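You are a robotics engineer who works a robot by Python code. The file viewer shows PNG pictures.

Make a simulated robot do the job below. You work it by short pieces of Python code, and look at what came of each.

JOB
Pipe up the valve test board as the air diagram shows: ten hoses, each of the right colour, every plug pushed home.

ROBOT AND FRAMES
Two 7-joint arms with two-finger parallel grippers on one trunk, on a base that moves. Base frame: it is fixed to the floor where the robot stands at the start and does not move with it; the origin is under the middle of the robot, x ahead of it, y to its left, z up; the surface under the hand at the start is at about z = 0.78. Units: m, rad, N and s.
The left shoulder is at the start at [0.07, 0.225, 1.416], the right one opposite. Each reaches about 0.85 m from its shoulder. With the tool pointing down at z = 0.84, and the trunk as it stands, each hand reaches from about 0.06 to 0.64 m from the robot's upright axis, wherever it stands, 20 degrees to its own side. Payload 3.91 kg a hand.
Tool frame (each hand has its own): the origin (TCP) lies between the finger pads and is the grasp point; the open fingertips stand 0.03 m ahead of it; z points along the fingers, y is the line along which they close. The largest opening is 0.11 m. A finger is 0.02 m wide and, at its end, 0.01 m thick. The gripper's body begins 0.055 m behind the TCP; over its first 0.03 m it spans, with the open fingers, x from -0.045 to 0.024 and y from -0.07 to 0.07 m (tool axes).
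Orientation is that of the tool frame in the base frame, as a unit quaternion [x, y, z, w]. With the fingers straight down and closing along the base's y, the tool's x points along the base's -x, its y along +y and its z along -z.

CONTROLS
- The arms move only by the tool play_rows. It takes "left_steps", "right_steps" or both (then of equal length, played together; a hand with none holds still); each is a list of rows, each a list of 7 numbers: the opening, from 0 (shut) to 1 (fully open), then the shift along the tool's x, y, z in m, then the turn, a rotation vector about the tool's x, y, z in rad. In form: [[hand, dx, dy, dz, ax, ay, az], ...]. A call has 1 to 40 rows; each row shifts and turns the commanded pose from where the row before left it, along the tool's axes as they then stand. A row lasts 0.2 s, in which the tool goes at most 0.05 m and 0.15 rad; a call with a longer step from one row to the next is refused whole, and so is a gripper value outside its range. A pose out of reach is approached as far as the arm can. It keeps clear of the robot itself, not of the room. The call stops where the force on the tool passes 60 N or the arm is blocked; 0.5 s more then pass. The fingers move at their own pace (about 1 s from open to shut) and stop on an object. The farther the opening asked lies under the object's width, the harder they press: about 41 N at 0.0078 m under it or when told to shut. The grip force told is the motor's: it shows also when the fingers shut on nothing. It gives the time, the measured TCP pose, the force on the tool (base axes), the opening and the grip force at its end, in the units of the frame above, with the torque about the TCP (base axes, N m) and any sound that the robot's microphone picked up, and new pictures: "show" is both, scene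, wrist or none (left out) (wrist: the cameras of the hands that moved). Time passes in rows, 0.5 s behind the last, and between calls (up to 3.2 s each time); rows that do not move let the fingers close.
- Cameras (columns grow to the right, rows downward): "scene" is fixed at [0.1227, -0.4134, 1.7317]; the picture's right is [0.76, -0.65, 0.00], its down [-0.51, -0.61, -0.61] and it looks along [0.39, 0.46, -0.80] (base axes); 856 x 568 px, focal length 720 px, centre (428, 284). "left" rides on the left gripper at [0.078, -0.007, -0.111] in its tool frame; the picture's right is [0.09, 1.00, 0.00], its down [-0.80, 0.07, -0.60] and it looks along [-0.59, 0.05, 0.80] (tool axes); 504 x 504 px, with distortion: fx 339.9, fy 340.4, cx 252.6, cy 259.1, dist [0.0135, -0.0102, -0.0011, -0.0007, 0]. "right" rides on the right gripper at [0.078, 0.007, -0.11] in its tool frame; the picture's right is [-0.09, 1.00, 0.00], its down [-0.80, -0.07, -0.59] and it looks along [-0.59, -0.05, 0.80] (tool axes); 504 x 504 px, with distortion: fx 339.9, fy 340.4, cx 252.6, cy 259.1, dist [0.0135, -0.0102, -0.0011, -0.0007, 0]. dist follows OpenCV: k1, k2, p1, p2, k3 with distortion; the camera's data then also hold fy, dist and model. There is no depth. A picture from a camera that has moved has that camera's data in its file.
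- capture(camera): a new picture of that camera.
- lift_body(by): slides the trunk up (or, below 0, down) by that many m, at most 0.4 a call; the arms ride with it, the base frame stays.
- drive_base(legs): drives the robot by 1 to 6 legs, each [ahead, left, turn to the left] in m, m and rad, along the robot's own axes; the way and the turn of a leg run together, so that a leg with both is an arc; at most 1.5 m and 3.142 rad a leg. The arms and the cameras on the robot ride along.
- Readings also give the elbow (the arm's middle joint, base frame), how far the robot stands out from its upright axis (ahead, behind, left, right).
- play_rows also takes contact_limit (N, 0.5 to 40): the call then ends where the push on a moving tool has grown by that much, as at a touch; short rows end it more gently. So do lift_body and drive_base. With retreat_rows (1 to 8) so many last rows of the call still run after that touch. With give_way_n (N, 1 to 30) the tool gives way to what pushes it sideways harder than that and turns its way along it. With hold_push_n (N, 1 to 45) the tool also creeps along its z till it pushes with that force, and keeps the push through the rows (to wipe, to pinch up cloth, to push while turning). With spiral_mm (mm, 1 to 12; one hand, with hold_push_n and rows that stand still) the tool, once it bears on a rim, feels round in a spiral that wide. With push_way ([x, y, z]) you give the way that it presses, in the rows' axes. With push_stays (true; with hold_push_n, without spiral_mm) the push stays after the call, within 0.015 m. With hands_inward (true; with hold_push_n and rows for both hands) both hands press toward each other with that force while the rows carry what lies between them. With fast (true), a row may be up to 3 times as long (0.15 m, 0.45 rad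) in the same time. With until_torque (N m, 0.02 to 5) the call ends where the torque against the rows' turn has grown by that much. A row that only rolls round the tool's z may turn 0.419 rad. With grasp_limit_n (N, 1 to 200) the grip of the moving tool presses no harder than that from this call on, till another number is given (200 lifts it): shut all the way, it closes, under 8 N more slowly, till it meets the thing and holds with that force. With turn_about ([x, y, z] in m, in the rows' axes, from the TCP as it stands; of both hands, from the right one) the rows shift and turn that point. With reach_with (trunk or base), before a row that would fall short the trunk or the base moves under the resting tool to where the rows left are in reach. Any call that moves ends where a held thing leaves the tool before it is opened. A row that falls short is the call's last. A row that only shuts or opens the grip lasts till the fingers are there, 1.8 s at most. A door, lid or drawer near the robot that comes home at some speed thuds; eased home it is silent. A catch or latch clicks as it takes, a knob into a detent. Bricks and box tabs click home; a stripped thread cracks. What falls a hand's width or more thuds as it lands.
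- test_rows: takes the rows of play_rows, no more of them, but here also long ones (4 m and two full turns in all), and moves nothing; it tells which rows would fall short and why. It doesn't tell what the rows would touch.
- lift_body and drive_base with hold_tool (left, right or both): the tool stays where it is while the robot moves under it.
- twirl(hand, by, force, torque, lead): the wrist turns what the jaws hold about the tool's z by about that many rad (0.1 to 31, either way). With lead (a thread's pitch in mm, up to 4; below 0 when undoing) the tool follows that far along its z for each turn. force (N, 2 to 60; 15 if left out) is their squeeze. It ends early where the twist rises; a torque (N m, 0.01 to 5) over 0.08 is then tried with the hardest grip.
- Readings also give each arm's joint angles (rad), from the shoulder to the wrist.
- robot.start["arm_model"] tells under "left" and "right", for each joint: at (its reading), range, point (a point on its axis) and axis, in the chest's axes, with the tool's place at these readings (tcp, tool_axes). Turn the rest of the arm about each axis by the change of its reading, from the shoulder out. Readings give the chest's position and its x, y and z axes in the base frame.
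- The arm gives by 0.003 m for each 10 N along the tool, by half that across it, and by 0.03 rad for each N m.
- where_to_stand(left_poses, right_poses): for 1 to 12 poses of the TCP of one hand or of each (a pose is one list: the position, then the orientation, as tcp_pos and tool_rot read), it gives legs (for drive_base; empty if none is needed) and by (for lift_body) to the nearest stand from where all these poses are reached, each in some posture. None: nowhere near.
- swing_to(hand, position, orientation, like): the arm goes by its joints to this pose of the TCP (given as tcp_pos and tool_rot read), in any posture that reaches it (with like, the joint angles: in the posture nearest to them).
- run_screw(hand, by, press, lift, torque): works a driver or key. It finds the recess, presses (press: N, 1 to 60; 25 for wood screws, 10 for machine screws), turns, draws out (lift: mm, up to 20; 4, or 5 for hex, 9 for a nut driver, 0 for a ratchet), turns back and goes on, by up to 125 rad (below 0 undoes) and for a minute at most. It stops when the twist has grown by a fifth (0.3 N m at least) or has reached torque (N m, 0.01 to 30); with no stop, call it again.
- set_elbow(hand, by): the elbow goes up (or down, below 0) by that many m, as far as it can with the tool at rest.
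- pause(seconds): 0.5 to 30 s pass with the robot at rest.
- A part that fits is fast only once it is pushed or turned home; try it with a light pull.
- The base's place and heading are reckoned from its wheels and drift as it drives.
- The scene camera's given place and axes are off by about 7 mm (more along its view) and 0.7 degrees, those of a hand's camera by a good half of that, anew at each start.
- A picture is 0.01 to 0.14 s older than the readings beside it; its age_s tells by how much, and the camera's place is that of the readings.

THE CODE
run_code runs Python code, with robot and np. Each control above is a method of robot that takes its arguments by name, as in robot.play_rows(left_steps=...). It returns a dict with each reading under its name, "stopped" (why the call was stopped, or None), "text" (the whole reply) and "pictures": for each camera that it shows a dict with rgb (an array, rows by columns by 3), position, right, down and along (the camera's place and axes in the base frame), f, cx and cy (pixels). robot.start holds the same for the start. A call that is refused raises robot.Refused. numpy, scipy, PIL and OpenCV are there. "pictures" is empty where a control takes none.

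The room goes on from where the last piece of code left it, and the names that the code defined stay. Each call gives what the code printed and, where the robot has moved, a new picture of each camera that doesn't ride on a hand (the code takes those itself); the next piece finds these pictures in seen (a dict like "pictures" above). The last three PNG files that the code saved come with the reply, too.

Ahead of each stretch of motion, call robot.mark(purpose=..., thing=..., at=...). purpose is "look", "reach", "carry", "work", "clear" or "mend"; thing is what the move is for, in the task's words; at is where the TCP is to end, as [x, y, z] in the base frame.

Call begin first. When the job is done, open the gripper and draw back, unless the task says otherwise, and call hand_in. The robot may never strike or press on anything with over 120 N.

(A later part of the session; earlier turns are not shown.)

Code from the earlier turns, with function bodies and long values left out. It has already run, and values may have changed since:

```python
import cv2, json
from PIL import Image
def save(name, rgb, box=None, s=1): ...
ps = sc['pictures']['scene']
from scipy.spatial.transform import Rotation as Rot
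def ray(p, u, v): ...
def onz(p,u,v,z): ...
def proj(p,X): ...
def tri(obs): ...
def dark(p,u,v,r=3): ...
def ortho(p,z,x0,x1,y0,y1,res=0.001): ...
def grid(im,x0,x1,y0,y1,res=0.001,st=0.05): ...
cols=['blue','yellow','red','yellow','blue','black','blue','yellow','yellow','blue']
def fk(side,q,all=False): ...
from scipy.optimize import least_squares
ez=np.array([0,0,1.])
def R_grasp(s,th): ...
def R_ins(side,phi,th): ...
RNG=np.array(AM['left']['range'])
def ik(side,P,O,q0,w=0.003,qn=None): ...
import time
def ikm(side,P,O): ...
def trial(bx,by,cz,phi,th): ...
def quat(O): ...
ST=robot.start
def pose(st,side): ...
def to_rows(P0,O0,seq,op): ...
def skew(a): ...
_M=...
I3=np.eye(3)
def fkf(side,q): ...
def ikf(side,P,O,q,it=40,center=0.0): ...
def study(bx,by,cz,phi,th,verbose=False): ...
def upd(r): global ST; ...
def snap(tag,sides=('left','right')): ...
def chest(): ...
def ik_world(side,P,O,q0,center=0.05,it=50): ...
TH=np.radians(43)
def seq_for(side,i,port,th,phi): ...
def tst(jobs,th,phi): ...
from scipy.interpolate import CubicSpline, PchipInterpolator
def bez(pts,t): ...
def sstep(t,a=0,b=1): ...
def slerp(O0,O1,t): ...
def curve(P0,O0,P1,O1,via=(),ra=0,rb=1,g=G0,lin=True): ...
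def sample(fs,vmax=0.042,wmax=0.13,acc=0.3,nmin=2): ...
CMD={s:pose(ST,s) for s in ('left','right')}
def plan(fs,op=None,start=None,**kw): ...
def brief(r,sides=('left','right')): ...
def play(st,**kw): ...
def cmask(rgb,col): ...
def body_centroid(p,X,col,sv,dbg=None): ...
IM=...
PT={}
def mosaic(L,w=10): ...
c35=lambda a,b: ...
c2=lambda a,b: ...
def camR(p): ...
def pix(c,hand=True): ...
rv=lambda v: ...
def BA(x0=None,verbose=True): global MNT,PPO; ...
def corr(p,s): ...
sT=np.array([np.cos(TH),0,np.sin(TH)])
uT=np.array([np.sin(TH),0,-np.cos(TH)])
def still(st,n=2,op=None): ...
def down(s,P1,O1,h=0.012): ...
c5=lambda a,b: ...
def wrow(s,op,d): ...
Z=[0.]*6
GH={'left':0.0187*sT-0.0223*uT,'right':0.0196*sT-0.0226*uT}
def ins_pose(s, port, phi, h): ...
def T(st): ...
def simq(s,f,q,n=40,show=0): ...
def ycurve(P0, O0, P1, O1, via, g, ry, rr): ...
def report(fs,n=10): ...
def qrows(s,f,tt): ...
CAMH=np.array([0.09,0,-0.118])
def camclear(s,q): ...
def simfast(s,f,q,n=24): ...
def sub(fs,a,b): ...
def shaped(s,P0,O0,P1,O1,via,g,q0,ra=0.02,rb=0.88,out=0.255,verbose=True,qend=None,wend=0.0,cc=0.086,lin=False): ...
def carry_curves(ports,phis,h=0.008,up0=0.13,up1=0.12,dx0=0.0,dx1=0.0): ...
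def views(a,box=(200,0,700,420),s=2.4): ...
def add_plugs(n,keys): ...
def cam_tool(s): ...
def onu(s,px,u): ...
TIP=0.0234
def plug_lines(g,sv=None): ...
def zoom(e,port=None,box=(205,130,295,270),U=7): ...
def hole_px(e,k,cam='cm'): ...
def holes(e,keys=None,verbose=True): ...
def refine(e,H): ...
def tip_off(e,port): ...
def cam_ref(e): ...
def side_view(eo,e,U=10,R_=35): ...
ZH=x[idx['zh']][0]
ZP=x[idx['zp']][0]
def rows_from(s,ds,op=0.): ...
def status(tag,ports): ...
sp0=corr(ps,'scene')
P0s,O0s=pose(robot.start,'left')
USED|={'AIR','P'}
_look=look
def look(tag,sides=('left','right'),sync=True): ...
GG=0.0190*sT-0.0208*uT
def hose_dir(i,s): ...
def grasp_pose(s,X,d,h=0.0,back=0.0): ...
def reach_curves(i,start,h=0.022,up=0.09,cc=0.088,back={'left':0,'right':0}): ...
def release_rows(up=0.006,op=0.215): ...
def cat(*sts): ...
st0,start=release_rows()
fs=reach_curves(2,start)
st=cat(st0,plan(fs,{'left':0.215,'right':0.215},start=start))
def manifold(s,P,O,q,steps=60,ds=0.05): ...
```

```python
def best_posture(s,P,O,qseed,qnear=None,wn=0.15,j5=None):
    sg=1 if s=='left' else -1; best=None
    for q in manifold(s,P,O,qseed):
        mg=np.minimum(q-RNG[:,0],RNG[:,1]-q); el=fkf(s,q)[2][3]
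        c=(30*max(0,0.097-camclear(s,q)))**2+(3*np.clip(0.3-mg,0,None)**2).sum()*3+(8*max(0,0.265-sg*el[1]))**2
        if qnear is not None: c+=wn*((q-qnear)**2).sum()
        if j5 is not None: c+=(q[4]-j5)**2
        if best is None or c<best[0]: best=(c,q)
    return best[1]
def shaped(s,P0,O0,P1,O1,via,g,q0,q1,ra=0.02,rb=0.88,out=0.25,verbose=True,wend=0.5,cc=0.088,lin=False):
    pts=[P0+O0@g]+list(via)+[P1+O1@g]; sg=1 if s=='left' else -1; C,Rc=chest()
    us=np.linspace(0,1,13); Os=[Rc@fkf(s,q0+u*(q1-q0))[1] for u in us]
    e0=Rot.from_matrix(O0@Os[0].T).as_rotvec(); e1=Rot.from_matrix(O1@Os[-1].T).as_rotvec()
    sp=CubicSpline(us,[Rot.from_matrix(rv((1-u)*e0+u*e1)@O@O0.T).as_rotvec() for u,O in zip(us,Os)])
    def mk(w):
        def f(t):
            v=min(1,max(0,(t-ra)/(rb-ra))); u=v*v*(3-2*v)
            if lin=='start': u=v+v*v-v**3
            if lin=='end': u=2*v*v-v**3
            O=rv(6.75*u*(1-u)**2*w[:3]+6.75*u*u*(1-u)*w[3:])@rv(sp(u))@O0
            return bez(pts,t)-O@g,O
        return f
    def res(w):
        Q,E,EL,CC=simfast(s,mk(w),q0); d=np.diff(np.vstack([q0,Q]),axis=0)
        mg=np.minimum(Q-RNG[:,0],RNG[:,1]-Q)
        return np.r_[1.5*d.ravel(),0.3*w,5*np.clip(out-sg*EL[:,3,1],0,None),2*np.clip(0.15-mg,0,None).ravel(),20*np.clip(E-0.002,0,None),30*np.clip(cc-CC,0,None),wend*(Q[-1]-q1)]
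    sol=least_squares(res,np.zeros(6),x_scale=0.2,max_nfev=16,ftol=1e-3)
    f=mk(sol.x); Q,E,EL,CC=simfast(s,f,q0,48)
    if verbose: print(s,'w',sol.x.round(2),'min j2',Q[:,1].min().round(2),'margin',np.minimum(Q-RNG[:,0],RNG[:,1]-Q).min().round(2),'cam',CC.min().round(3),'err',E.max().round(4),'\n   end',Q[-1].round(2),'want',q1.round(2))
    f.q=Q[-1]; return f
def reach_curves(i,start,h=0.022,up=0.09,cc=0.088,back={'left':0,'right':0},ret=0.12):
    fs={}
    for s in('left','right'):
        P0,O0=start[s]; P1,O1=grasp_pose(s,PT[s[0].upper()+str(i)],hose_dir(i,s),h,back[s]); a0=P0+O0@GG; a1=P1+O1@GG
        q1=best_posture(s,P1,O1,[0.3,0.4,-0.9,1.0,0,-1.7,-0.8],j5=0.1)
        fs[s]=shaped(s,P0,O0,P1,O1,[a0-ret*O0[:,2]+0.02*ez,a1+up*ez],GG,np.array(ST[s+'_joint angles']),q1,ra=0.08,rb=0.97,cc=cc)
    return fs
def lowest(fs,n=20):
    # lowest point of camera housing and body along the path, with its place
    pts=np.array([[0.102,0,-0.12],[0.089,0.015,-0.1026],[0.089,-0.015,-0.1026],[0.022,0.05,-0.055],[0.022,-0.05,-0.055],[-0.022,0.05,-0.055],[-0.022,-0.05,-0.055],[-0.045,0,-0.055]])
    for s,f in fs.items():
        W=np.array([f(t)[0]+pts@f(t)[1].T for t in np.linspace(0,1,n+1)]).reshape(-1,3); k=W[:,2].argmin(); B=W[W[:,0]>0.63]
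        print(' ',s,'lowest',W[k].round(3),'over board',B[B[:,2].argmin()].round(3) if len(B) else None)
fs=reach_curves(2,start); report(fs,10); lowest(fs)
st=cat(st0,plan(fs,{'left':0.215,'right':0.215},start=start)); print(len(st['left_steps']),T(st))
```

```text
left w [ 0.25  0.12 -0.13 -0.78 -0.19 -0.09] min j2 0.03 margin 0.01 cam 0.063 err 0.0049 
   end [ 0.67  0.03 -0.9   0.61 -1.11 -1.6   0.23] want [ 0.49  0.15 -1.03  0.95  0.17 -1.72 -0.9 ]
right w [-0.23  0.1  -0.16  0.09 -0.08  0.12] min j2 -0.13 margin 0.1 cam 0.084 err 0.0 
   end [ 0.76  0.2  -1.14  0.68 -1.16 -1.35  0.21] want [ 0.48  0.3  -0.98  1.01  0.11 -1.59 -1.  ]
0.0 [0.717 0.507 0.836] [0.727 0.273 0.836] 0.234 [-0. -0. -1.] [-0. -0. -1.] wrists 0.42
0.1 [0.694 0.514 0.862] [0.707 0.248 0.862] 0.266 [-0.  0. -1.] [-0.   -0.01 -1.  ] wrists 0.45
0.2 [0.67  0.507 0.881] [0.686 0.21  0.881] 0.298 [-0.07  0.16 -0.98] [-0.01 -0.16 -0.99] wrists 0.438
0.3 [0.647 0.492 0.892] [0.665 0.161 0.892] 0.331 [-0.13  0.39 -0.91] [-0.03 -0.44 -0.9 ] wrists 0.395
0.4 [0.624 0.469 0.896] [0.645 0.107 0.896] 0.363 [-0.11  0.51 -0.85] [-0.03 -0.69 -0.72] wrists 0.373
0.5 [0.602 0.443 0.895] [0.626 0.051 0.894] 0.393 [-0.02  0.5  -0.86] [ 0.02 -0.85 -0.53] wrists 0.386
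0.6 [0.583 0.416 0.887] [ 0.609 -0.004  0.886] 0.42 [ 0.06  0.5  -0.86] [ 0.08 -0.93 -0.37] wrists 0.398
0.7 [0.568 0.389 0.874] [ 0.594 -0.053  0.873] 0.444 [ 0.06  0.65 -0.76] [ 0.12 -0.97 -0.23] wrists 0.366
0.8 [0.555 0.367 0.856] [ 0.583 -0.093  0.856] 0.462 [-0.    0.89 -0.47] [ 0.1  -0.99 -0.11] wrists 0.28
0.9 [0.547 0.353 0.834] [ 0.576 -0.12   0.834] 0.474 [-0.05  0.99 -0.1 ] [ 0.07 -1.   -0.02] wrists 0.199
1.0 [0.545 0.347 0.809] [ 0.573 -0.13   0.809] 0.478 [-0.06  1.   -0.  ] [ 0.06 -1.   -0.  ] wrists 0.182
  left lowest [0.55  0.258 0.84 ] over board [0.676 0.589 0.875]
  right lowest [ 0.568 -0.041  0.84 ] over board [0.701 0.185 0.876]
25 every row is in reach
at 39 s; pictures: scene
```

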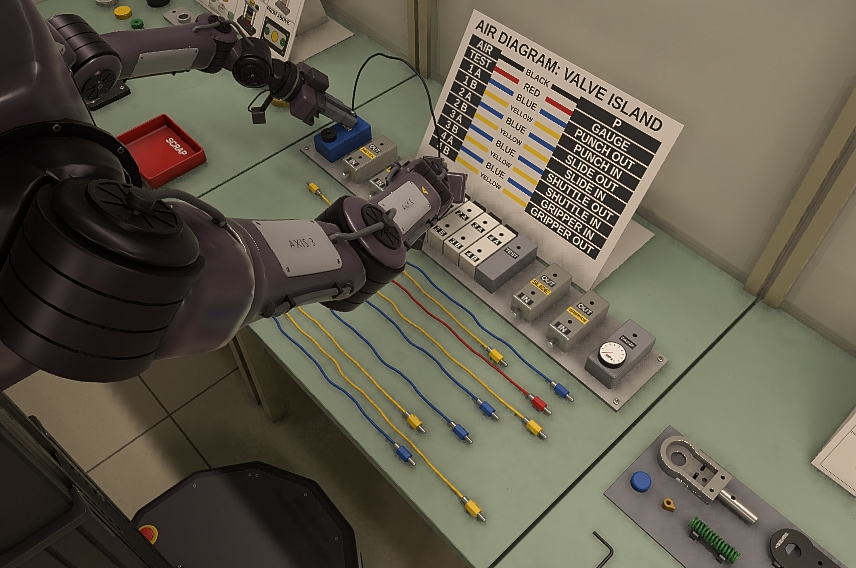

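```python
def brv(V):
    th_=np.linalg.norm(V,axis=-1)[...,None,None]+1e-12; K=np.zeros(V.shape[:-1]+(3,3))
    K[...,0,1]=-V[...,2];K[...,0,2]=V[...,1];K[...,1,0]=V[...,2];K[...,1,2]=-V[...,0];K[...,2,0]=-V[...,1];K[...,2,1]=V[...,0]
    return I3+np.sin(th_)/th_*K+(1-np.cos(th_))/th_**2*(K@K)
def bfk(s,Q):
    m=_M[s]; B=len(Q); Rm=np.broadcast_to(I3,(B,3,3)); t=np.zeros((B,3)); pts=np.zeros((B,7,3)); axs=np.zeros((B,7,3)); d=Q-m['at']; sn=np.sin(d); cs=1-np.cos(d)
    for i in range(7):
        p=m['pt'][i]; pts[:,i]=Rm@p+t; axs[:,i]=Rm@m['ax'][i]
        Rm=Rm@(I3+sn[:,i,None,None]*m['K'][i]+cs[:,i,None,None]*m['K2'][i]); t=pts[:,i]-Rm@p
    return Rm@m['tcp']+t,Rm@m['O'],pts,axs
def bsim(s,P,O,q0):
    C,Rc=chest(); P=(P-C)@Rc; O=Rc.T@O; B,N=P.shape[:2]; q=np.tile(q0,(B,1)); Q=np.zeros((B,N,7)); E=np.zeros((B,N)); EL=np.zeros((B,N,3)); CC=np.zeros((B,N))
    for k in range(N):
        for it in range(2):
            p,o,pts,axs=bfk(s,q); D_=O[:,k]@o.transpose(0,2,1)
            e=np.concatenate([P[:,k]-p,0.15*np.stack([D_[:,2,1]-D_[:,1,2],D_[:,0,2]-D_[:,2,0],D_[:,1,0]-D_[:,0,1]],1)],1)
            J=np.concatenate([np.cross(axs,p[:,None]-pts),0.3*axs],2)
            dq=(J@np.linalg.solve(J.transpose(0,2,1)@J+5e-5*np.eye(6),e[...,None]))[...,0]
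            q=np.clip(q+np.clip(dq,-.4,.4),RNG[:,0]+.01,RNG[:,1]-.01)
        Q[:,k]=q; E[:,k]=np.linalg.norm(e,axis=1); EL[:,k]=pts[:,3]
        c=P[:,k]+O[:,k]@CAMH; a_=pts[:,3]; b_=pts[:,4]-a_; u=np.clip(((c-a_)*b_).sum(1)/(b_*b_).sum(1),0,1); CC[:,k]=np.linalg.norm(c-a_-u[:,None]*b_,axis=1)
    return Q,E,EL,CC
HP=np.array([[0.102,0,-0.12],[0.089,0,-0.1026],[0.022,0.05,-0.055],[0.022,-0.05,-0.055],[-0.022,0.05,-0.055],[-0.022,-0.05,-0.055]])
def shaped(s,P0,O0,P1,O1,via,g,q0,q1=None,ra=0.02,rb=0.88,out=0.245,verbose=True,wend=0.4,cc=0.088,lin=False,wpos=8.0,wrot=0.3,starts=6,N=36,extra=None):
    pts=[P0+O0@g]+list(via)+[P1+O1@g]; sg=1 if s=='left' else -1; w0=Rot.from_matrix(O1@O0.T).as_rotvec(); rng=np.random.default_rng(0)
    def ev(W,t):
        v=np.clip((t-ra)/(rb-ra),0,1); u=v+v*v-v**3 if lin=='start' else v*v*(3-2*v)
        Bo=np.stack([9.5*u*(1-u)**3,16*u*u*(1-u)**2,9.5*u**3*(1-u)],1); Bp=np.stack([29*t*t*(1-t)**3,29*t**3*(1-t)**2],1)
        O=brv(Bo@W[:,:9].reshape(-1,3,3))@(brv(u[:,None]*w0)@O0)
        G=bez(pts,t[:,None])+Bp@(0.1*W[:,9:].reshape(-1,2,3))
        return G-O@g,O
    tN=np.linspace(0,1,N+1)[1:]
    def res(W):
        P,O=ev(W,tN); Q,E,EL,CC=bsim(s,P,O,q0); B=len(W); d=np.diff(np.concatenate([np.tile(q0,(B,1,1)),Q],1),axis=1)
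        mg=np.minimum(Q-RNG[:,0],RNG[:,1]-Q); H=P[:,:,None]+np.einsum('bnij,kj->bnki',O,HP)
        zmin=0.825+0.03*np.clip((H[...,0]-0.60)/0.04,0,1)*np.clip((1-tN[None,:,None])*8,0,1)
        r=[2.0*d,wrot*W[:,:9],0.1*wpos*W[:,9:],4*np.clip(out-sg*EL[...,1],0,None),2*np.clip(0.18-mg,0,None),15*np.clip(E-0.003,0,None),25*np.clip(cc-CC,0,None),20*np.clip(zmin-H[...,2],0,None),2*np.clip(-W[:,[11,14]],0,None)]
        if q1 is not None: r.append(wend*(Q[:,-1]-q1))
        if extra: r.append(extra(P,O,tN))
        return np.concatenate([x.reshape(B,-1) for x in r],1)
    W0=np.zeros((200,15)); W0[1:,:9]=rng.normal(0,0.2,(199,9)); W0[1:,9:]=rng.normal(0,0.25*min(1,8/wpos),(199,6))
    c=(res(W0)**2).sum(1); W=W0[np.argsort(c)[:starts]]; lam=np.array([0.03,0.3,3,30])
    for it in range(14):
        R_=res((W[:,None]+np.vstack([np.zeros(15),0.003*np.eye(15)])).reshape(-1,15)).reshape(len(W),16,-1); r0=R_[:,0]; J=(R_[:,1:]-r0[:,None])/0.003
        H=J@J.transpose(0,2,1); gq=J@r0[...,None]
        cand=np.stack([W]+[W-np.linalg.solve(H+l*np.eye(15),gq)[...,0] for l in lam],1); c=(res(cand.reshape(-1,15))**2).sum(1).reshape(len(W),-1)
        W=cand[np.arange(len(W)),c.argmin(1)]; cb=c.min(1)
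        if it==5: k=np.argsort(cb)[:2]; W=W[k]; cb=cb[k]
    w=W[cb.argmin()][None]
    def f(t):
        P,O=ev(w,np.array([float(t)])); return P[0,0],O[0,0]
    Q,E,EL,CC=[x[0] for x in bsim(s,*ev(w,np.linspace(0,1,81)[1:]),q0)]
    if verbose: print(s,'cost',cb.min().round(2),'w',w[0].round(2),'\n   min j2',Q[:,1].min().round(2),'margin',np.minimum(Q-RNG[:,0],RNG[:,1]-Q).min().round(2),'cam',CC.min().round(3),'err',E.max().round(4),'end',Q[-1].round(2),'want',None if q1 is None else q1.round(2))
    f.q=Q[-1]; return f
t0=time.time(); fs=reach_curves(2,start); print(time.time()-t0); report(fs,10); lowest(fs)
st=cat(st0,plan(fs,{'left':0.215,'right':0.215},start=start)); print(len(st['left_steps']),T(st))
```

```text
left cost 1.65 w [ 0.33 -0.22 -0.26  0.09 -0.14 -0.14 -0.   -0.23 -0.25  0.33 -0.   -0.04  0.35  0.02 -0.05] 
   min j2 0.15 margin 0.25 cam 0.084 err 0.0003 end [ 0.49  0.15 -0.98  0.95 -0.05 -1.72 -0.72] want [ 0.49  0.15 -1.03  0.95  0.17 -1.72 -0.9 ]
right cost 1.79 w [-0.24 -0.11 -0.1  -0.08 -0.14 -0.09 -0.15 -0.2   0.06  0.25  0.09 -0.03  0.34  0.03 -0.05] 
   min j2 -0.17 margin 0.17 cam 0.087 err 0.0006 end [ 0.78  0.19 -1.18  0.66 -1.19 -1.32  0.25] want [ 0.48  0.3  -0.98  1.01  0.11 -1.59 -1.  ]
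2.7275283336639404
0.0 [0.717 0.507 0.836] [0.727 0.273 0.836] 0.234 [-0. -0. -1.] [-0. -0. -1.] wrists 0.42
0.1 [0.702 0.514 0.861] [0.713 0.25  0.861] 0.264 [ 0.  0. -1.] [-0.   -0.01 -1.  ] wrists 0.448
0.2 [0.695 0.507 0.878] [0.706 0.216 0.878] 0.292 [ 0.07  0.2  -0.98] [ 0.01 -0.18 -0.98] wrists 0.437
0.3 [0.689 0.492 0.886] [0.7   0.171 0.887] 0.322 [ 0.2   0.5  -0.84] [ 0.01 -0.45 -0.89] wrists 0.384
0.4 [0.68  0.47  0.889] [0.692 0.118 0.889] 0.352 [ 0.31  0.7  -0.64] [-0.03 -0.69 -0.72] wrists 0.329
0.5 [0.664 0.445 0.886] [0.679 0.062 0.886] 0.383 [ 0.34  0.81 -0.48] [-0.05 -0.85 -0.52] wrists 0.291
0.6 [0.64  0.417 0.879] [0.659 0.005 0.879] 0.412 [ 0.31  0.88 -0.37] [-0.04 -0.95 -0.32] wrists 0.262
0.7 [0.611 0.391 0.868] [ 0.634 -0.047  0.867] 0.439 [ 0.21  0.94 -0.26] [-0.   -0.99 -0.13] wrists 0.23
0.8 [0.581 0.369 0.853] [ 0.607 -0.09   0.852] 0.46 [ 0.08  0.99 -0.13] [ 0.04 -1.   -0.03] wrists 0.198
0.9 [0.556 0.353 0.833] [ 0.583 -0.119  0.833] 0.473 [-0.03  1.   -0.03] [ 0.06 -1.   -0.  ] wrists 0.182
1.0 [0.545 0.347 0.809] [ 0.573 -0.13   0.809] 0.478 [-0.06  1.   -0.  ] [ 0.06 -1.   -0.  ] wrists 0.182
  left lowest [0.55  0.258 0.84 ] over board [0.676 0.589 0.875]
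  right lowest [ 0.568 -0.041  0.84 ] over board [0.701 0.185 0.876]
25 every row is in reach
at 39 s; pictures: scene
```

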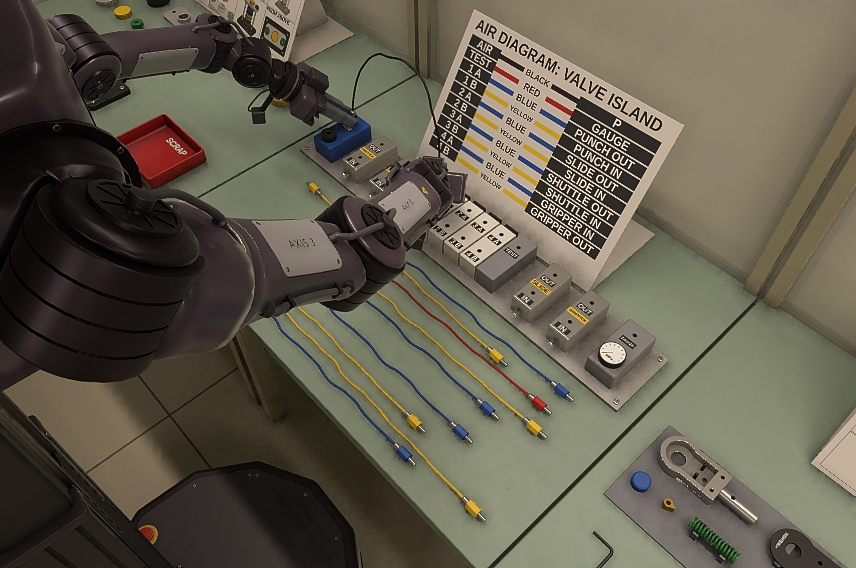

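```python
def reach_curves(i,start,h=0.022,up=0.09,cc=0.088,back={'left':0,'right':0},ret=0.13,wend=0.9,wrot=0.25,wpos=25,j5=0.05):
    fs={}
    for s in('left','right'):
        P0,O0=start[s]; P1,O1=grasp_pose(s,PT[s[0].upper()+str(i)],hose_dir(i,s),h,back[s]); a0=P0+O0@GG; a1=P1+O1@GG
        q1=best_posture(s,P1,O1,[0.3,0.4,-0.9,1.0,0,-1.7,-0.8],j5=j5)
        fs[s]=shaped(s,P0,O0,P1,O1,[a0-ret*O0[:,2]+0.02*ez,a1+up*ez],GG,np.array(ST[s+'_joint angles']),q1,ra=0.08,rb=0.97,cc=cc,wend=wend,wrot=wrot,wpos=wpos,starts=10)
    return fs
fs=reach_curves(2,start); report(fs,10); lowest(fs)
st=cat(st0,plan(fs,{'left':0.215,'right':0.215},start=start)); print(len(st['left_steps']),T(st))
```

```text
left cost 1.89 w [ 0.4  -0.18 -0.37  0.11 -0.1  -0.2  -0.02 -0.21 -0.33  0.04 -0.   -0.02  0.04  0.   -0.03] 
   min j2 0.15 margin 0.24 cam 0.084 err 0.0004 end [ 0.49  0.15 -0.98  0.95 -0.03 -1.72 -0.74] want [ 0.49  0.15 -1.03  0.95  0.17 -1.72 -0.9 ]
right cost 2.29 w [ 0.1  -0.49  0.09 -0.1  -0.2  -0.2  -0.14 -0.34  0.25  0.03  0.01 -0.02  0.03  0.01 -0.02] 
   min j2 -0.16 margin 0.24 cam 0.086 err 0.0007 end [ 0.5   0.31 -0.96  1.01 -0.12 -1.59 -0.81] want [ 0.48  0.3  -0.98  1.01  0.07 -1.59 -0.97]
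0.0 [0.717 0.507 0.836] [0.727 0.273 0.836] 0.234 [-0. -0. -1.] [-0. -0. -1.] wrists 0.42
0.1 [0.694 0.514 0.863] [0.706 0.247 0.863] 0.268 [-0.    0.01 -1.  ] [ 0.01 -0.   -1.  ] wrists 0.453
0.2 [0.671 0.509 0.882] [0.685 0.208 0.882] 0.301 [ 0.06  0.23 -0.97] [ 0.18 -0.04 -0.98] wrists 0.477
0.3 [0.649 0.493 0.892] [0.665 0.16  0.893] 0.333 [ 0.21  0.54 -0.81] [ 0.4  -0.17 -0.9 ] wrists 0.468
0.4 [0.628 0.471 0.895] [0.646 0.107 0.897] 0.365 [ 0.36  0.73 -0.59] [ 0.45 -0.43 -0.78] wrists 0.421
0.5 [0.607 0.445 0.892] [0.628 0.051 0.894] 0.395 [ 0.42  0.8  -0.43] [ 0.33 -0.72 -0.6 ] wrists 0.359
0.6 [0.588 0.417 0.884] [ 0.612 -0.004  0.886] 0.421 [ 0.41  0.85 -0.33] [ 0.22 -0.91 -0.35] wrists 0.303
0.7 [0.572 0.39  0.872] [ 0.597 -0.053  0.872] 0.444 [ 0.31  0.92 -0.24] [ 0.19 -0.97 -0.12] wrists 0.253
0.8 [0.558 0.368 0.855] [ 0.585 -0.093  0.855] 0.462 [ 0.14  0.98 -0.13] [ 0.16 -0.99 -0.02] wrists 0.207
0.9 [0.548 0.353 0.834] [ 0.576 -0.12   0.834] 0.474 [-0.02  1.   -0.03] [ 0.09 -1.    0.  ] wrists 0.183
1.0 [0.545 0.347 0.809] [ 0.573 -0.13   0.809] 0.478 [-0.06  1.   -0.  ] [ 0.06 -1.   -0.  ] wrists 0.182
  left lowest [0.55  0.258 0.84 ] over board [0.676 0.589 0.875]
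  right lowest [ 0.568 -0.041  0.84 ] over board [0.701 0.185 0.876]
29 every row is in reach
at 39 s; pictures: scene
```

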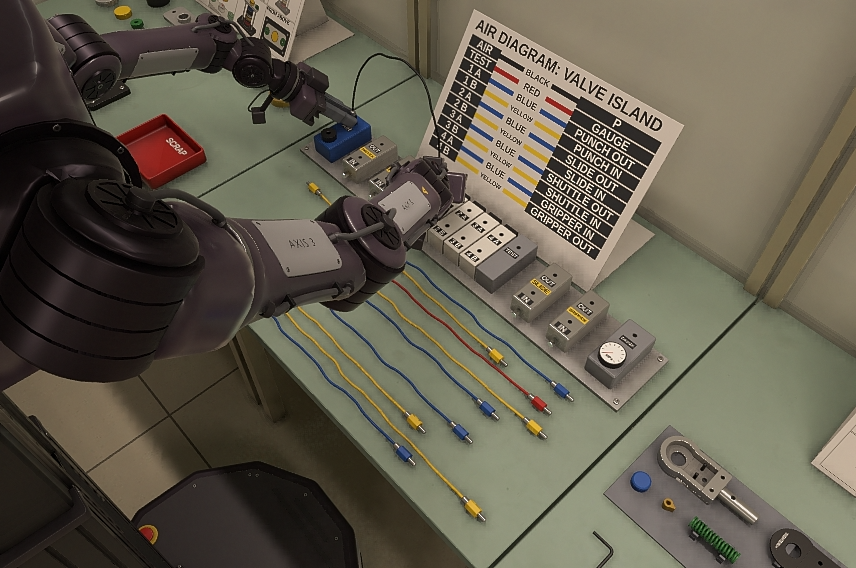

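```python
FS=fs
stA=cat(st0,plan(sub(FS,0,0.1),{'left':0.215,'right':0.215},start=start,vmax=0.025,acc=0.4))
robot.mark(purpose='clear',thing='black hose',at=[float(x) for x in FS['left'](0.1)[0]])
r=play(stA)
a=look('r5',sync=False)
def seat_view(a,ports,U=8):
    ims=[]
    for s,port in zip(('left','right'),ports):
        e=a[s]; H,_=holes(e,None,False); refine(e,H); cam=cam_ref(e); g=PT[port]+0.0098*ez; c=proj(cam,g)[0]; box=np.array([int(c[0])-40,int(c[1])-40,int(c[0])+40,int(c[1])+50])
        im=np.array(Image.fromarray(cam['rgb']).crop(tuple(box)).resize((80*U,90*U),Image.BICUBIC)); im=(255*(im/255.)**0.6).astype(np.uint8)
        y=np.cross(g-cam['position'],ez); y/=np.linalg.norm(y); tp=lambda uv: np.round(((uv+.5-box[:2])*U-.5)*16).astype(np.int32)
        for s0,s1,w in((-0.0198,-0.0098,0.0045),(-0.0098,0.0098,0.0072)):
            cv2.polylines(im,[tp(proj(cam,np.array([g-s0*ez+w*y,g-s1*ez+w*y,g-s1*ez-w*y,g-s0*ez-w*y])))],True,(0,255,0),1,cv2.LINE_AA,4)
        ims.append(im[::-1,::-1])
    save('z.png',np.hstack(ims))
seat_view(a,('AIR','P'))
```

```text
t 42.0 stopped None
  left [0.6748 0.5263 0.8811] err mm [-0.1  0.7 -0.5] mrad [ 2. -4. -7.] F [-0.3, -0.8, -0.3] open 0.0234 grip 0.0 q [ 0.3   0.52  0.07  0.91 -0.89 -0.22  0.11]
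  right [0.689  0.2338 0.8826] err mm [-0.1  1.   0.7] mrad [-0. -1. -5.] F [0.1, 0.2, -0.1] open 0.0238 grip 0.1 q [ 0.74  0.12 -1.28  0.93 -0.22 -0.34  0.9 ]
  >> left joints allow a turn about the tool's z of: [4.712, -6.283]
  >> right joints allow a turn about the tool's z of: [1.745, -5.061]
  >> stops so far: 1
  left refine [ 0.4 -0.2 -0.4  0.3  0.2 -0.5] rms px 0.33 ['SHOUT', 'SHIN']
  right refine [-0.1 -1.3  0.2 -0.4  0.1  0.2] rms px 0.08 ['PUOUT', 'PUIN', '1A', '1B', '2A', '2B', '3B', '3A']
at 42 s; pictures: scene, z.png
```

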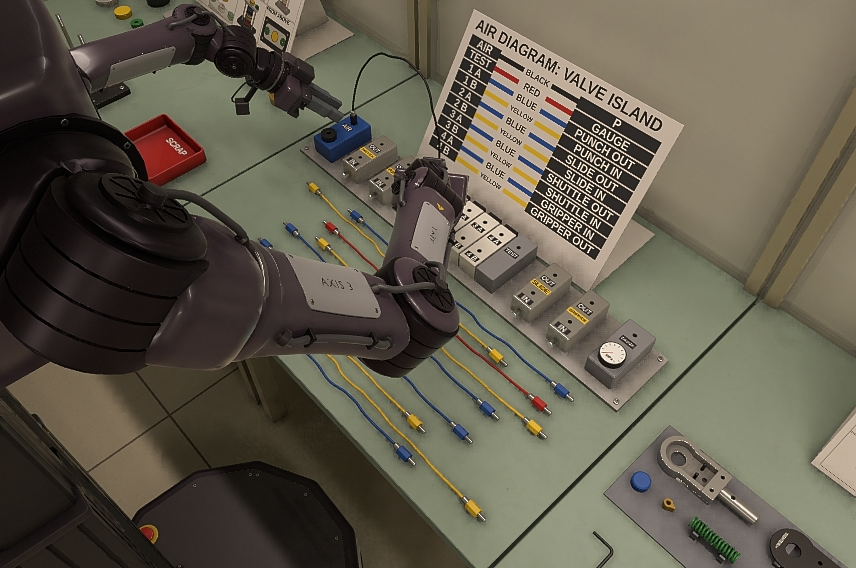

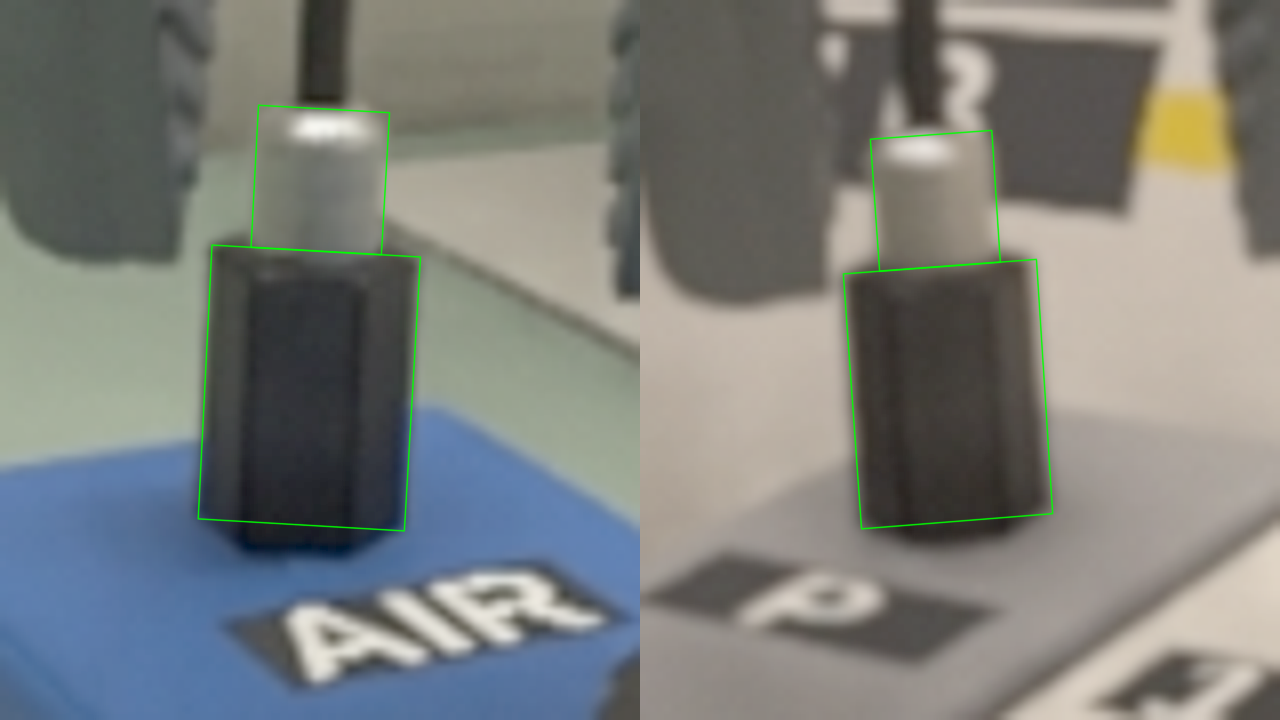

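```python
HEXR=0.0073
def hex_pts(c,sv):
    y=np.cross(ez,sv); an=np.arange(6)*np.pi/3
    return np.array([c+a_*sv+HEXR*(np.cos(t)*y+np.sin(t)*ez) for a_ in(-0.0098,0.0098) for t in an])
def fit_plug(e,X,d,col,U=6,cam='cm'):
    p=e[cam]; c=proj(p,X)[0]; R_=40; u0,v0=int(c[0])-R_,int(c[1])-R_
    im=cv2.resize(p['rgb'][v0:v0+2*R_,u0:u0+2*R_],None,fx=U,fy=U,interpolation=cv2.INTER_CUBIC); m=cmask(im,col).astype(np.float32)
    yaw0=np.arctan2(d[1],d[0]); top=lambda W: (proj(p,W)+.5-[u0,v0])*U-.5
    def poly(x):
        sv=np.array([np.cos(yaw0+x[2]),np.sin(yaw0+x[2]),0]); cc=np.array([X[0]+x[0],X[1]+x[1],ZP]); return cc,sv,cv2.convexHull(top(hex_pts(cc,sv)).astype(np.float32))
    M0=np.zeros(m.shape,np.uint8); cv2.fillConvexPoly(M0,poly([0,0,0])[2].astype(np.int32),1); near=cv2.dilate(M0,np.ones((61,61)))
    fg=np.percentile(m[M0>0],60); bg=np.median(m[(near>0)&(M0==0)]); w=np.clip((m-bg)/(fg-bg),0,1)-0.5
    def score(x):
        M=np.zeros(m.shape,np.uint8); cv2.fillConvexPoly(M,np.round(poly(x)[2]*16).astype(np.int32),255,cv2.LINE_AA,4); return -(w*M).sum()/255
    from scipy.optimize import minimize
    x=np.zeros(3)
    for sc_ in(1,0.3):
        x=minimize(score,x,method='Nelder-Mead',options=dict(initial_simplex=x+np.vstack([np.zeros(3),np.diag([0.001,0.001,0.03])*sc_]),xatol=2e-5,fatol=1,maxfev=200)).x
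    cc,sv,h=poly(x); im=im.copy(); cv2.polylines(im,[np.round(h*16).astype(np.int32)],True,(255,0,255),1,cv2.LINE_AA,4)
    cv2.line(im,tuple(int(v) for v in top(cc+TIP*sv)[0]),tuple(int(v) for v in top(cc-0.0198*sv)[0]),(0,255,255),1,cv2.LINE_AA)
    return cc,sv,im
def at_pregrasp(i,tag):
    a=look(tag); out={}; ims=[]
    for s in('left','right'):
        k=s[0].upper()+str(i); cc,sv,im=fit_plug(a[s],PT[k],hose_dir(i,s),cols[i]); out[s]=(cc,sv); ims.append(im)
        d=hose_dir(i,s); print(' ',k,cc,'vs map mm',((cc-PT[k])*1e3).round(1),'yaw diff deg',np.degrees(np.cross(d/np.linalg.norm(d),sv)[2]).round(1))
    save('z.png',np.hstack(ims),None,1.3); save('h.png',np.hstack([a['left']['p']['rgb'][:330],a['right']['p']['rgb'][:330]]),None,1.6)
    return a,out
st=plan(sub(FS,0.1,1),{'left':0.215,'right':0.215}); print(len(st['left_steps']),T(st))
robot.mark(purpose='reach',thing='red hose, both plugs',at=[float(x) for x in FS['left'](1)[0]-0.022*ez])
r=play(st)
a,PG=at_pregrasp(2,'p2')
```

```text
26 every row is in reach
t 48.3 stopped None
  left [0.5466 0.3295 0.8287] err mm [ 0.6  0.8 -2.2] mrad [ 5. -2. -2.] F [0.2, 0.2, 0.1] open 0.0234 grip 0.1 q [ 0.48  0.17 -1.    1.    0.02 -1.74 -0.75]
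  right [ 0.57   -0.1107  0.8308] err mm [-2.1  0.8 -0.1] mrad [-3. -1. -1.] F [-0.6, -0.3, 0.3] open 0.0238 grip 0.0 q [ 0.47  0.33 -0.96  1.07 -0.11 -1.62 -0.79]
  >> left joints allow a turn about the tool's z of: [3.491, -0.349]
  >> right joints allow a turn about the tool's z of: [4.887, -3.665]
  >> stops so far: 1
  L2 [0.5453 0.3478 0.7881] vs map mm [ 0.4  0.1 -0.1] yaw diff deg 0.3
  R2 [ 0.5735 -0.1309  0.7881] vs map mm [ 0.3 -0.4 -0. ] yaw diff deg -0.3
at 48 s; pictures: scene, z.png, h.png
```

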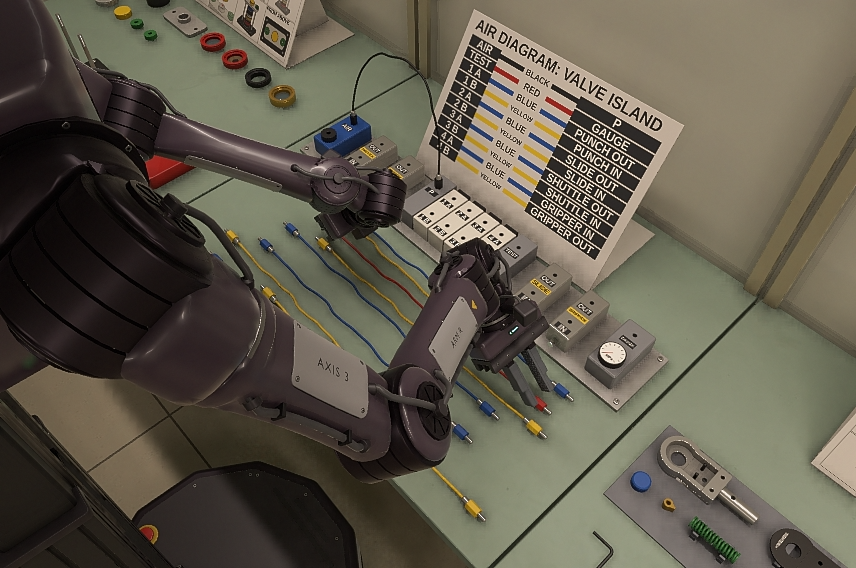

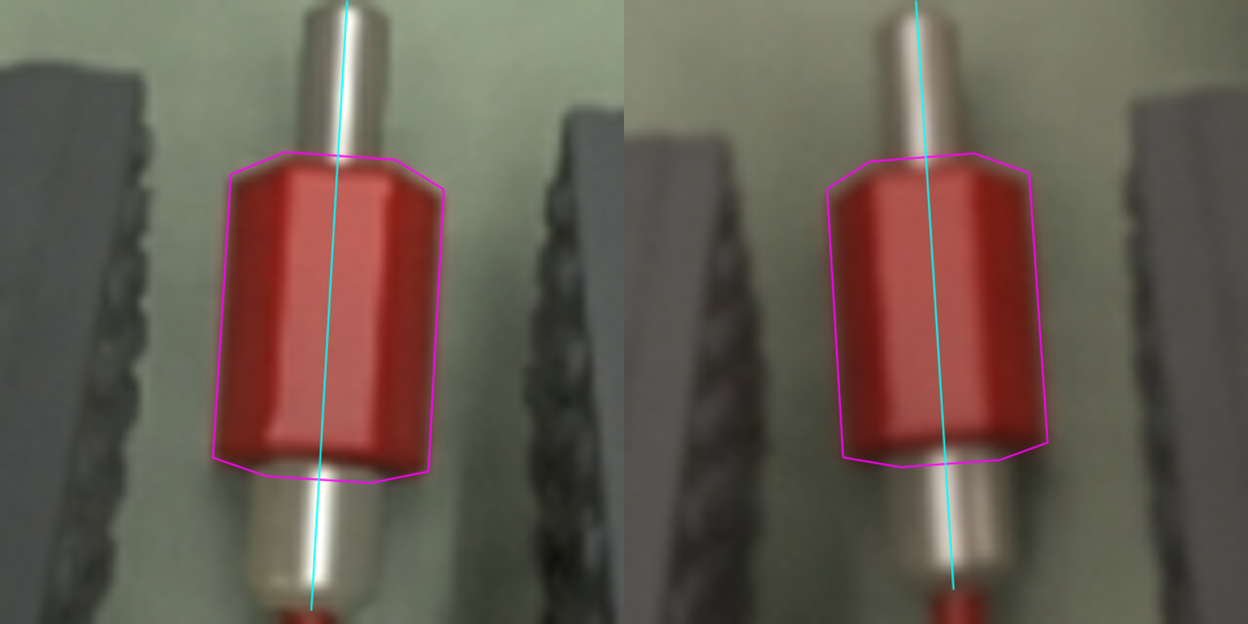

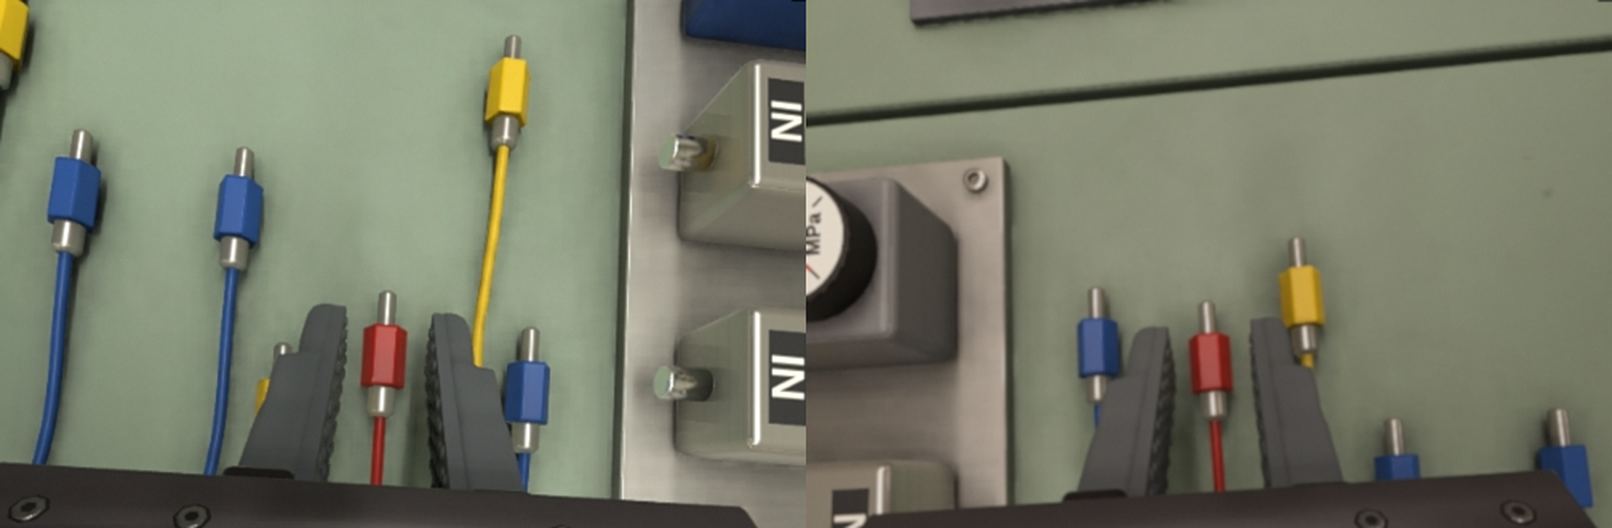

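```python
def descend(i,PG,op=0.215,dz=-0.0004):
    tg={s:grasp_pose(s,*PG[s],h=dz) for s in PG}
    st=plan({s:curve(*CMD[s],*tg[s],via=[tg[s][0]+tg[s][1]@GG+0.011*ez],rb=0.6,g=GG) for s in tg},{'left':op,'right':op},vmax=0.008,acc=0.4)
    return play(still(st,2),contact_limit=8)
def in_hand(i,tag,PG):
    a=look(tag,sync=False); ims=[]; out={}
    for s in('left','right'):
        e=a[s]; cc,sv,im=fit_plug(e,PG[s][0],PG[s][1],cols[i]); g=e['Om'].T@(cc-e['Pm']); ims.append(im); out[s]=g
        print(' ',s,'s %.4f y %.4f u %.4f'%(g@sT,g[1],g@uT),'axis y',round((e['Om'].T@sv)[1],3),'z',e['Pm'][2].round(4))
    save('z.png',np.hstack(ims),None,1.3); return a,out
def shut(): return play({s+'_steps':[[0.]+Z]*2 for s in('left','right')})
r=descend(2,PG)
a,g=in_hand(2,'g2',PG)
ok=r['stopped'] is None and all(0.0178<g[s]@sT<0.0203 and abs(g[s][1])<0.002 and g[s]@uT>-0.0222 for s in g)
print(ok)
if ok:
    r=shut(); a,g=in_hand(2,'g2c',PG)
```

```text
t 50.0 stopped None
  left [0.5454 0.3287 0.8099] err mm [-1.1 -0.1  1.4] mrad [-0.  4.  3.] F [-0.5, 0.0, 2.9] open 0.0233 grip 0.0 q [ 0.49  0.13 -1.    0.88  0.02 -1.67 -0.74]
  right [ 0.5725 -0.1129  0.8078] err mm [ 0.  -1.  -0.7] mrad [-4. -2. -1.] F [-0.8, -0.5, 1.7] open 0.0238 grip 0.7 q [ 0.5   0.28 -0.99  0.95 -0.1  -1.55 -0.78]
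  >> left_mean force: [-0.67, -0.03, 2.57]
  >> right_mean force: [-0.06, 0.0, 0.78]
  >> left joints allow a turn about the tool's z of: [3.491, -0.524]
  >> right joints allow a turn about the tool's z of: [4.363, -3.84]
  >> stops so far: 1
  left s 0.0190 y 0.0006 u -0.0216 axis y -0.0 z 0.8097
  right s 0.0181 y 0.0003 u -0.0199 axis y 0.007 z 0.8079
True
t 51.1 stopped None
  left [0.5467 0.3288 0.8085] err mm [ 0.2 -0.   0. ] mrad [2. 2. 4.] F [0.4, 1.3, 3.1] open 0.0136 grip 41.3 q [ 0.49  0.12 -1.    0.88  0.02 -1.67 -0.74]
  right [ 0.5727 -0.1128  0.8092] err mm [ 0.2 -0.9  0.7] mrad [2. 0. 3.] F [0.7, -1.3, 2.5] open 0.0134 grip 40.9 q [ 0.5   0.28 -0.98  0.95 -0.1  -1.54 -0.79]
  >> left_mean force: [0.49, 0.21, 3.09]
  >> right_mean force: [0.41, -0.29, 2.54]
  >> left joints allow a turn about the tool's z of: [3.491, -0.524]
  >> right joints allow a turn about the tool's z of: [4.363, -3.84]
  >> stops so far: 1
  left s 0.0188 y -0.0001 u -0.0210 axis y -0.018 z 0.809
  right s 0.0185 y -0.0002 u -0.0213 axis y 0.016 z 0.8094
at 51 s; pictures: scene, z.png
```

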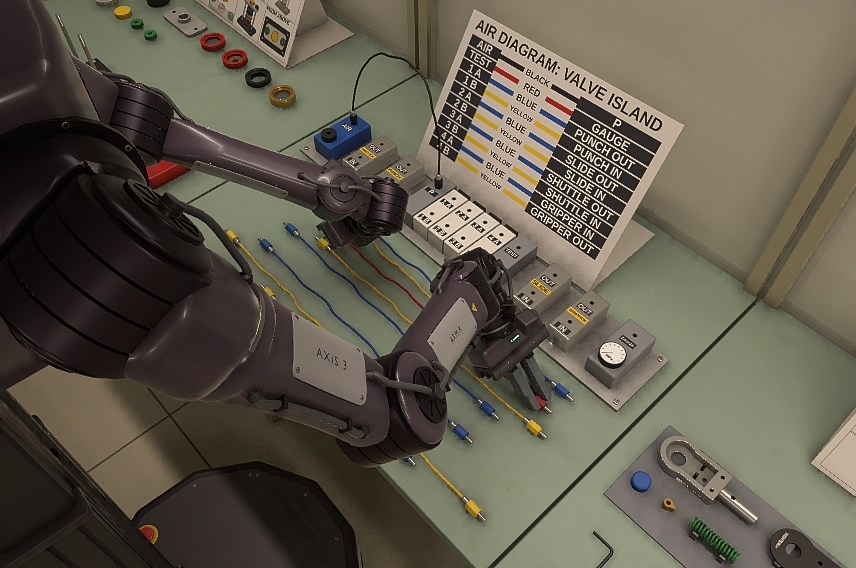

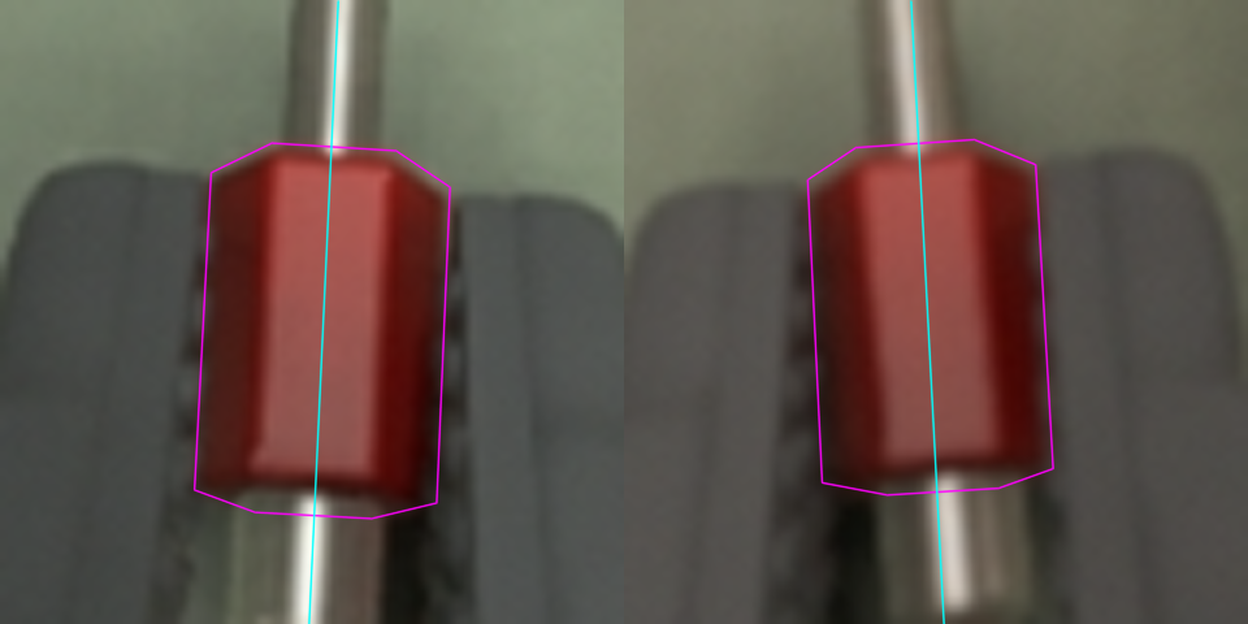

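```python
def set_GH(g):
    for s in g: GH[s]=(g[s]@sT-0.0002)*sT-0.0223*uT+np.array([0,-0.0002 if s=='left' else 0.0001,0])
set_GH(g)
def carry_curves(ports,phis,h=0.005,up0=0.14,zs=0.96,dxs=-0.15,up1=0.05,rb=0.75,dy=(0,0),wrot=0.35):
    fs={}
    for s,port,phi,dy_ in zip(('left','right'),ports,phis,dy):
        P1,O1=ins_pose(s,port,phi,h); P0,O0=CMD[s]; g=GH[s]; a0=P0+O0@g; a1=P1+O1@g; q0=np.array(ST[s+'_joint angles'])
        inw=np.array([0,-0.012 if s=='left' else 0.012,0]); stg=np.array([min(a1[0]+dxs,a0[0]+0.1),a1[1]+dy_,zs])
        q1=best_posture(s,P1,O1,[0.5,0.3,-0.5,1.0,-0.4,-0.6,0.3],qnear=q0,wn=0.05)
        fs[s]=shaped(s,P0,O0,P1,O1,[a0+up0*ez+inw,stg,a1+[0,dy_,up1]],g,q0,q1,ra=0.015,rb=rb,wend=0.15,wpos=100,wrot=wrot,lin='start',cc=0.088)
    return fs
def report(fs,n=10):
    for t in np.linspace(0,1,n+1):
        pl_,ol=fs['left'](t); pr_,or_=fs['right'](t); A=pl_+ol@GH['left']; B=pr_+or_@GH['right']
        print(round(t,1),A.round(3),B.round(3),'taut %.3f'%np.linalg.norm(A-0.04*ol@sT-B+0.04*or_@sT),(ol@sT).round(2),(or_@sT).round(2),'wrists',round(np.linalg.norm(pl_-0.19*ol[:,2]-pr_+0.19*or_[:,2]),3))
ports=('TEST','GAUGE')
fs=carry_curves(ports,(50,60)); report(fs); lowest(fs)
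st=plan(fs); print(len(st['left_steps']),T(st))
```

```text
left cost 1.77 w [ 0.07 -0.09 -0.15  0.12 -0.13 -0.14  0.08 -0.4  -0.03  0.   -0.   -0.    0.   -0.   -0.  ] 
   min j2 -0.04 margin 0.3 cam 0.085 err 0.0006 end [ 0.57 -0.04 -0.62  0.74 -0.32 -0.37  0.24] want [ 0.73  0.07 -1.08  0.75 -0.29 -0.24  0.72]
right cost 1.77 w [ 0.01 -0.03  0.09 -0.07 -0.11  0.3  -0.33 -0.16  0.13  0.    0.   -0.    0.    0.   -0.  ] 
   min j2 0.04 margin 0.44 cam 0.097 err 0.0007 end [ 0.5   0.15  0.53  0.73 -0.74 -0.64 -0.46] want [ 0.48  0.27  0.25  0.71 -0.78 -0.45 -0.2 ]
0.0 [0.545 0.347 0.786] [ 0.573 -0.13   0.786] taut 0.398 [-0.06  1.    0.  ] [ 0.05 -1.   -0.  ] wrists 0.182
0.1 [0.548 0.33  0.836] [ 0.575 -0.128  0.836] taut 0.380 [ 0.03  0.99 -0.11] [ 0.1  -0.98 -0.17] wrists 0.215
0.2 [0.557 0.294 0.873] [ 0.582 -0.13   0.873] taut 0.350 [ 0.13  0.95 -0.29] [ 0.21 -0.92 -0.33] wrists 0.262
0.3 [0.572 0.249 0.899] [ 0.594 -0.134  0.899] taut 0.317 [ 0.23  0.83 -0.51] [ 0.28 -0.84 -0.46] wrists 0.312
0.4 [0.594 0.203 0.914] [ 0.613 -0.139  0.914] taut 0.288 [ 0.32  0.63 -0.71] [ 0.25 -0.76 -0.6 ] wrists 0.356
0.5 [0.621 0.161 0.92 ] [ 0.637 -0.144  0.92 ] taut 0.267 [ 0.32  0.38 -0.87] [ 0.16 -0.59 -0.79] wrists 0.391
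0.6 [0.65  0.126 0.918] [ 0.664 -0.149  0.917] taut 0.258 [ 0.18  0.16 -0.97] [ 0.06 -0.3  -0.95] wrists 0.418
0.7 [0.681 0.102 0.908] [ 0.693 -0.152  0.908] taut 0.252 [ 0.03  0.02 -1.  ] [ 0.01 -0.04 -1.  ] wrists 0.433
0.8 [0.708 0.088 0.893] [ 0.719 -0.154  0.893] taut 0.242 [ 0.  0. -1.] [ 0. -0. -1.] wrists 0.426
0.9 [0.728 0.082 0.875] [ 0.739 -0.155  0.875] taut 0.237 [ 0.  0. -1.] [ 0. -0. -1.] wrists 0.421
1.0 [0.736 0.081 0.855] [ 0.747 -0.155  0.855] taut 0.236 [ 0.  0. -1.] [ 0. -0. -1.] wrists 0.42
  left lowest [0.551 0.259 0.818] over board [0.709 0.169 0.895]
  right lowest [ 0.569 -0.042  0.818] over board [ 0.705 -0.237  0.895]
23 every row is in reach
at 51 s; pictures: scene
```

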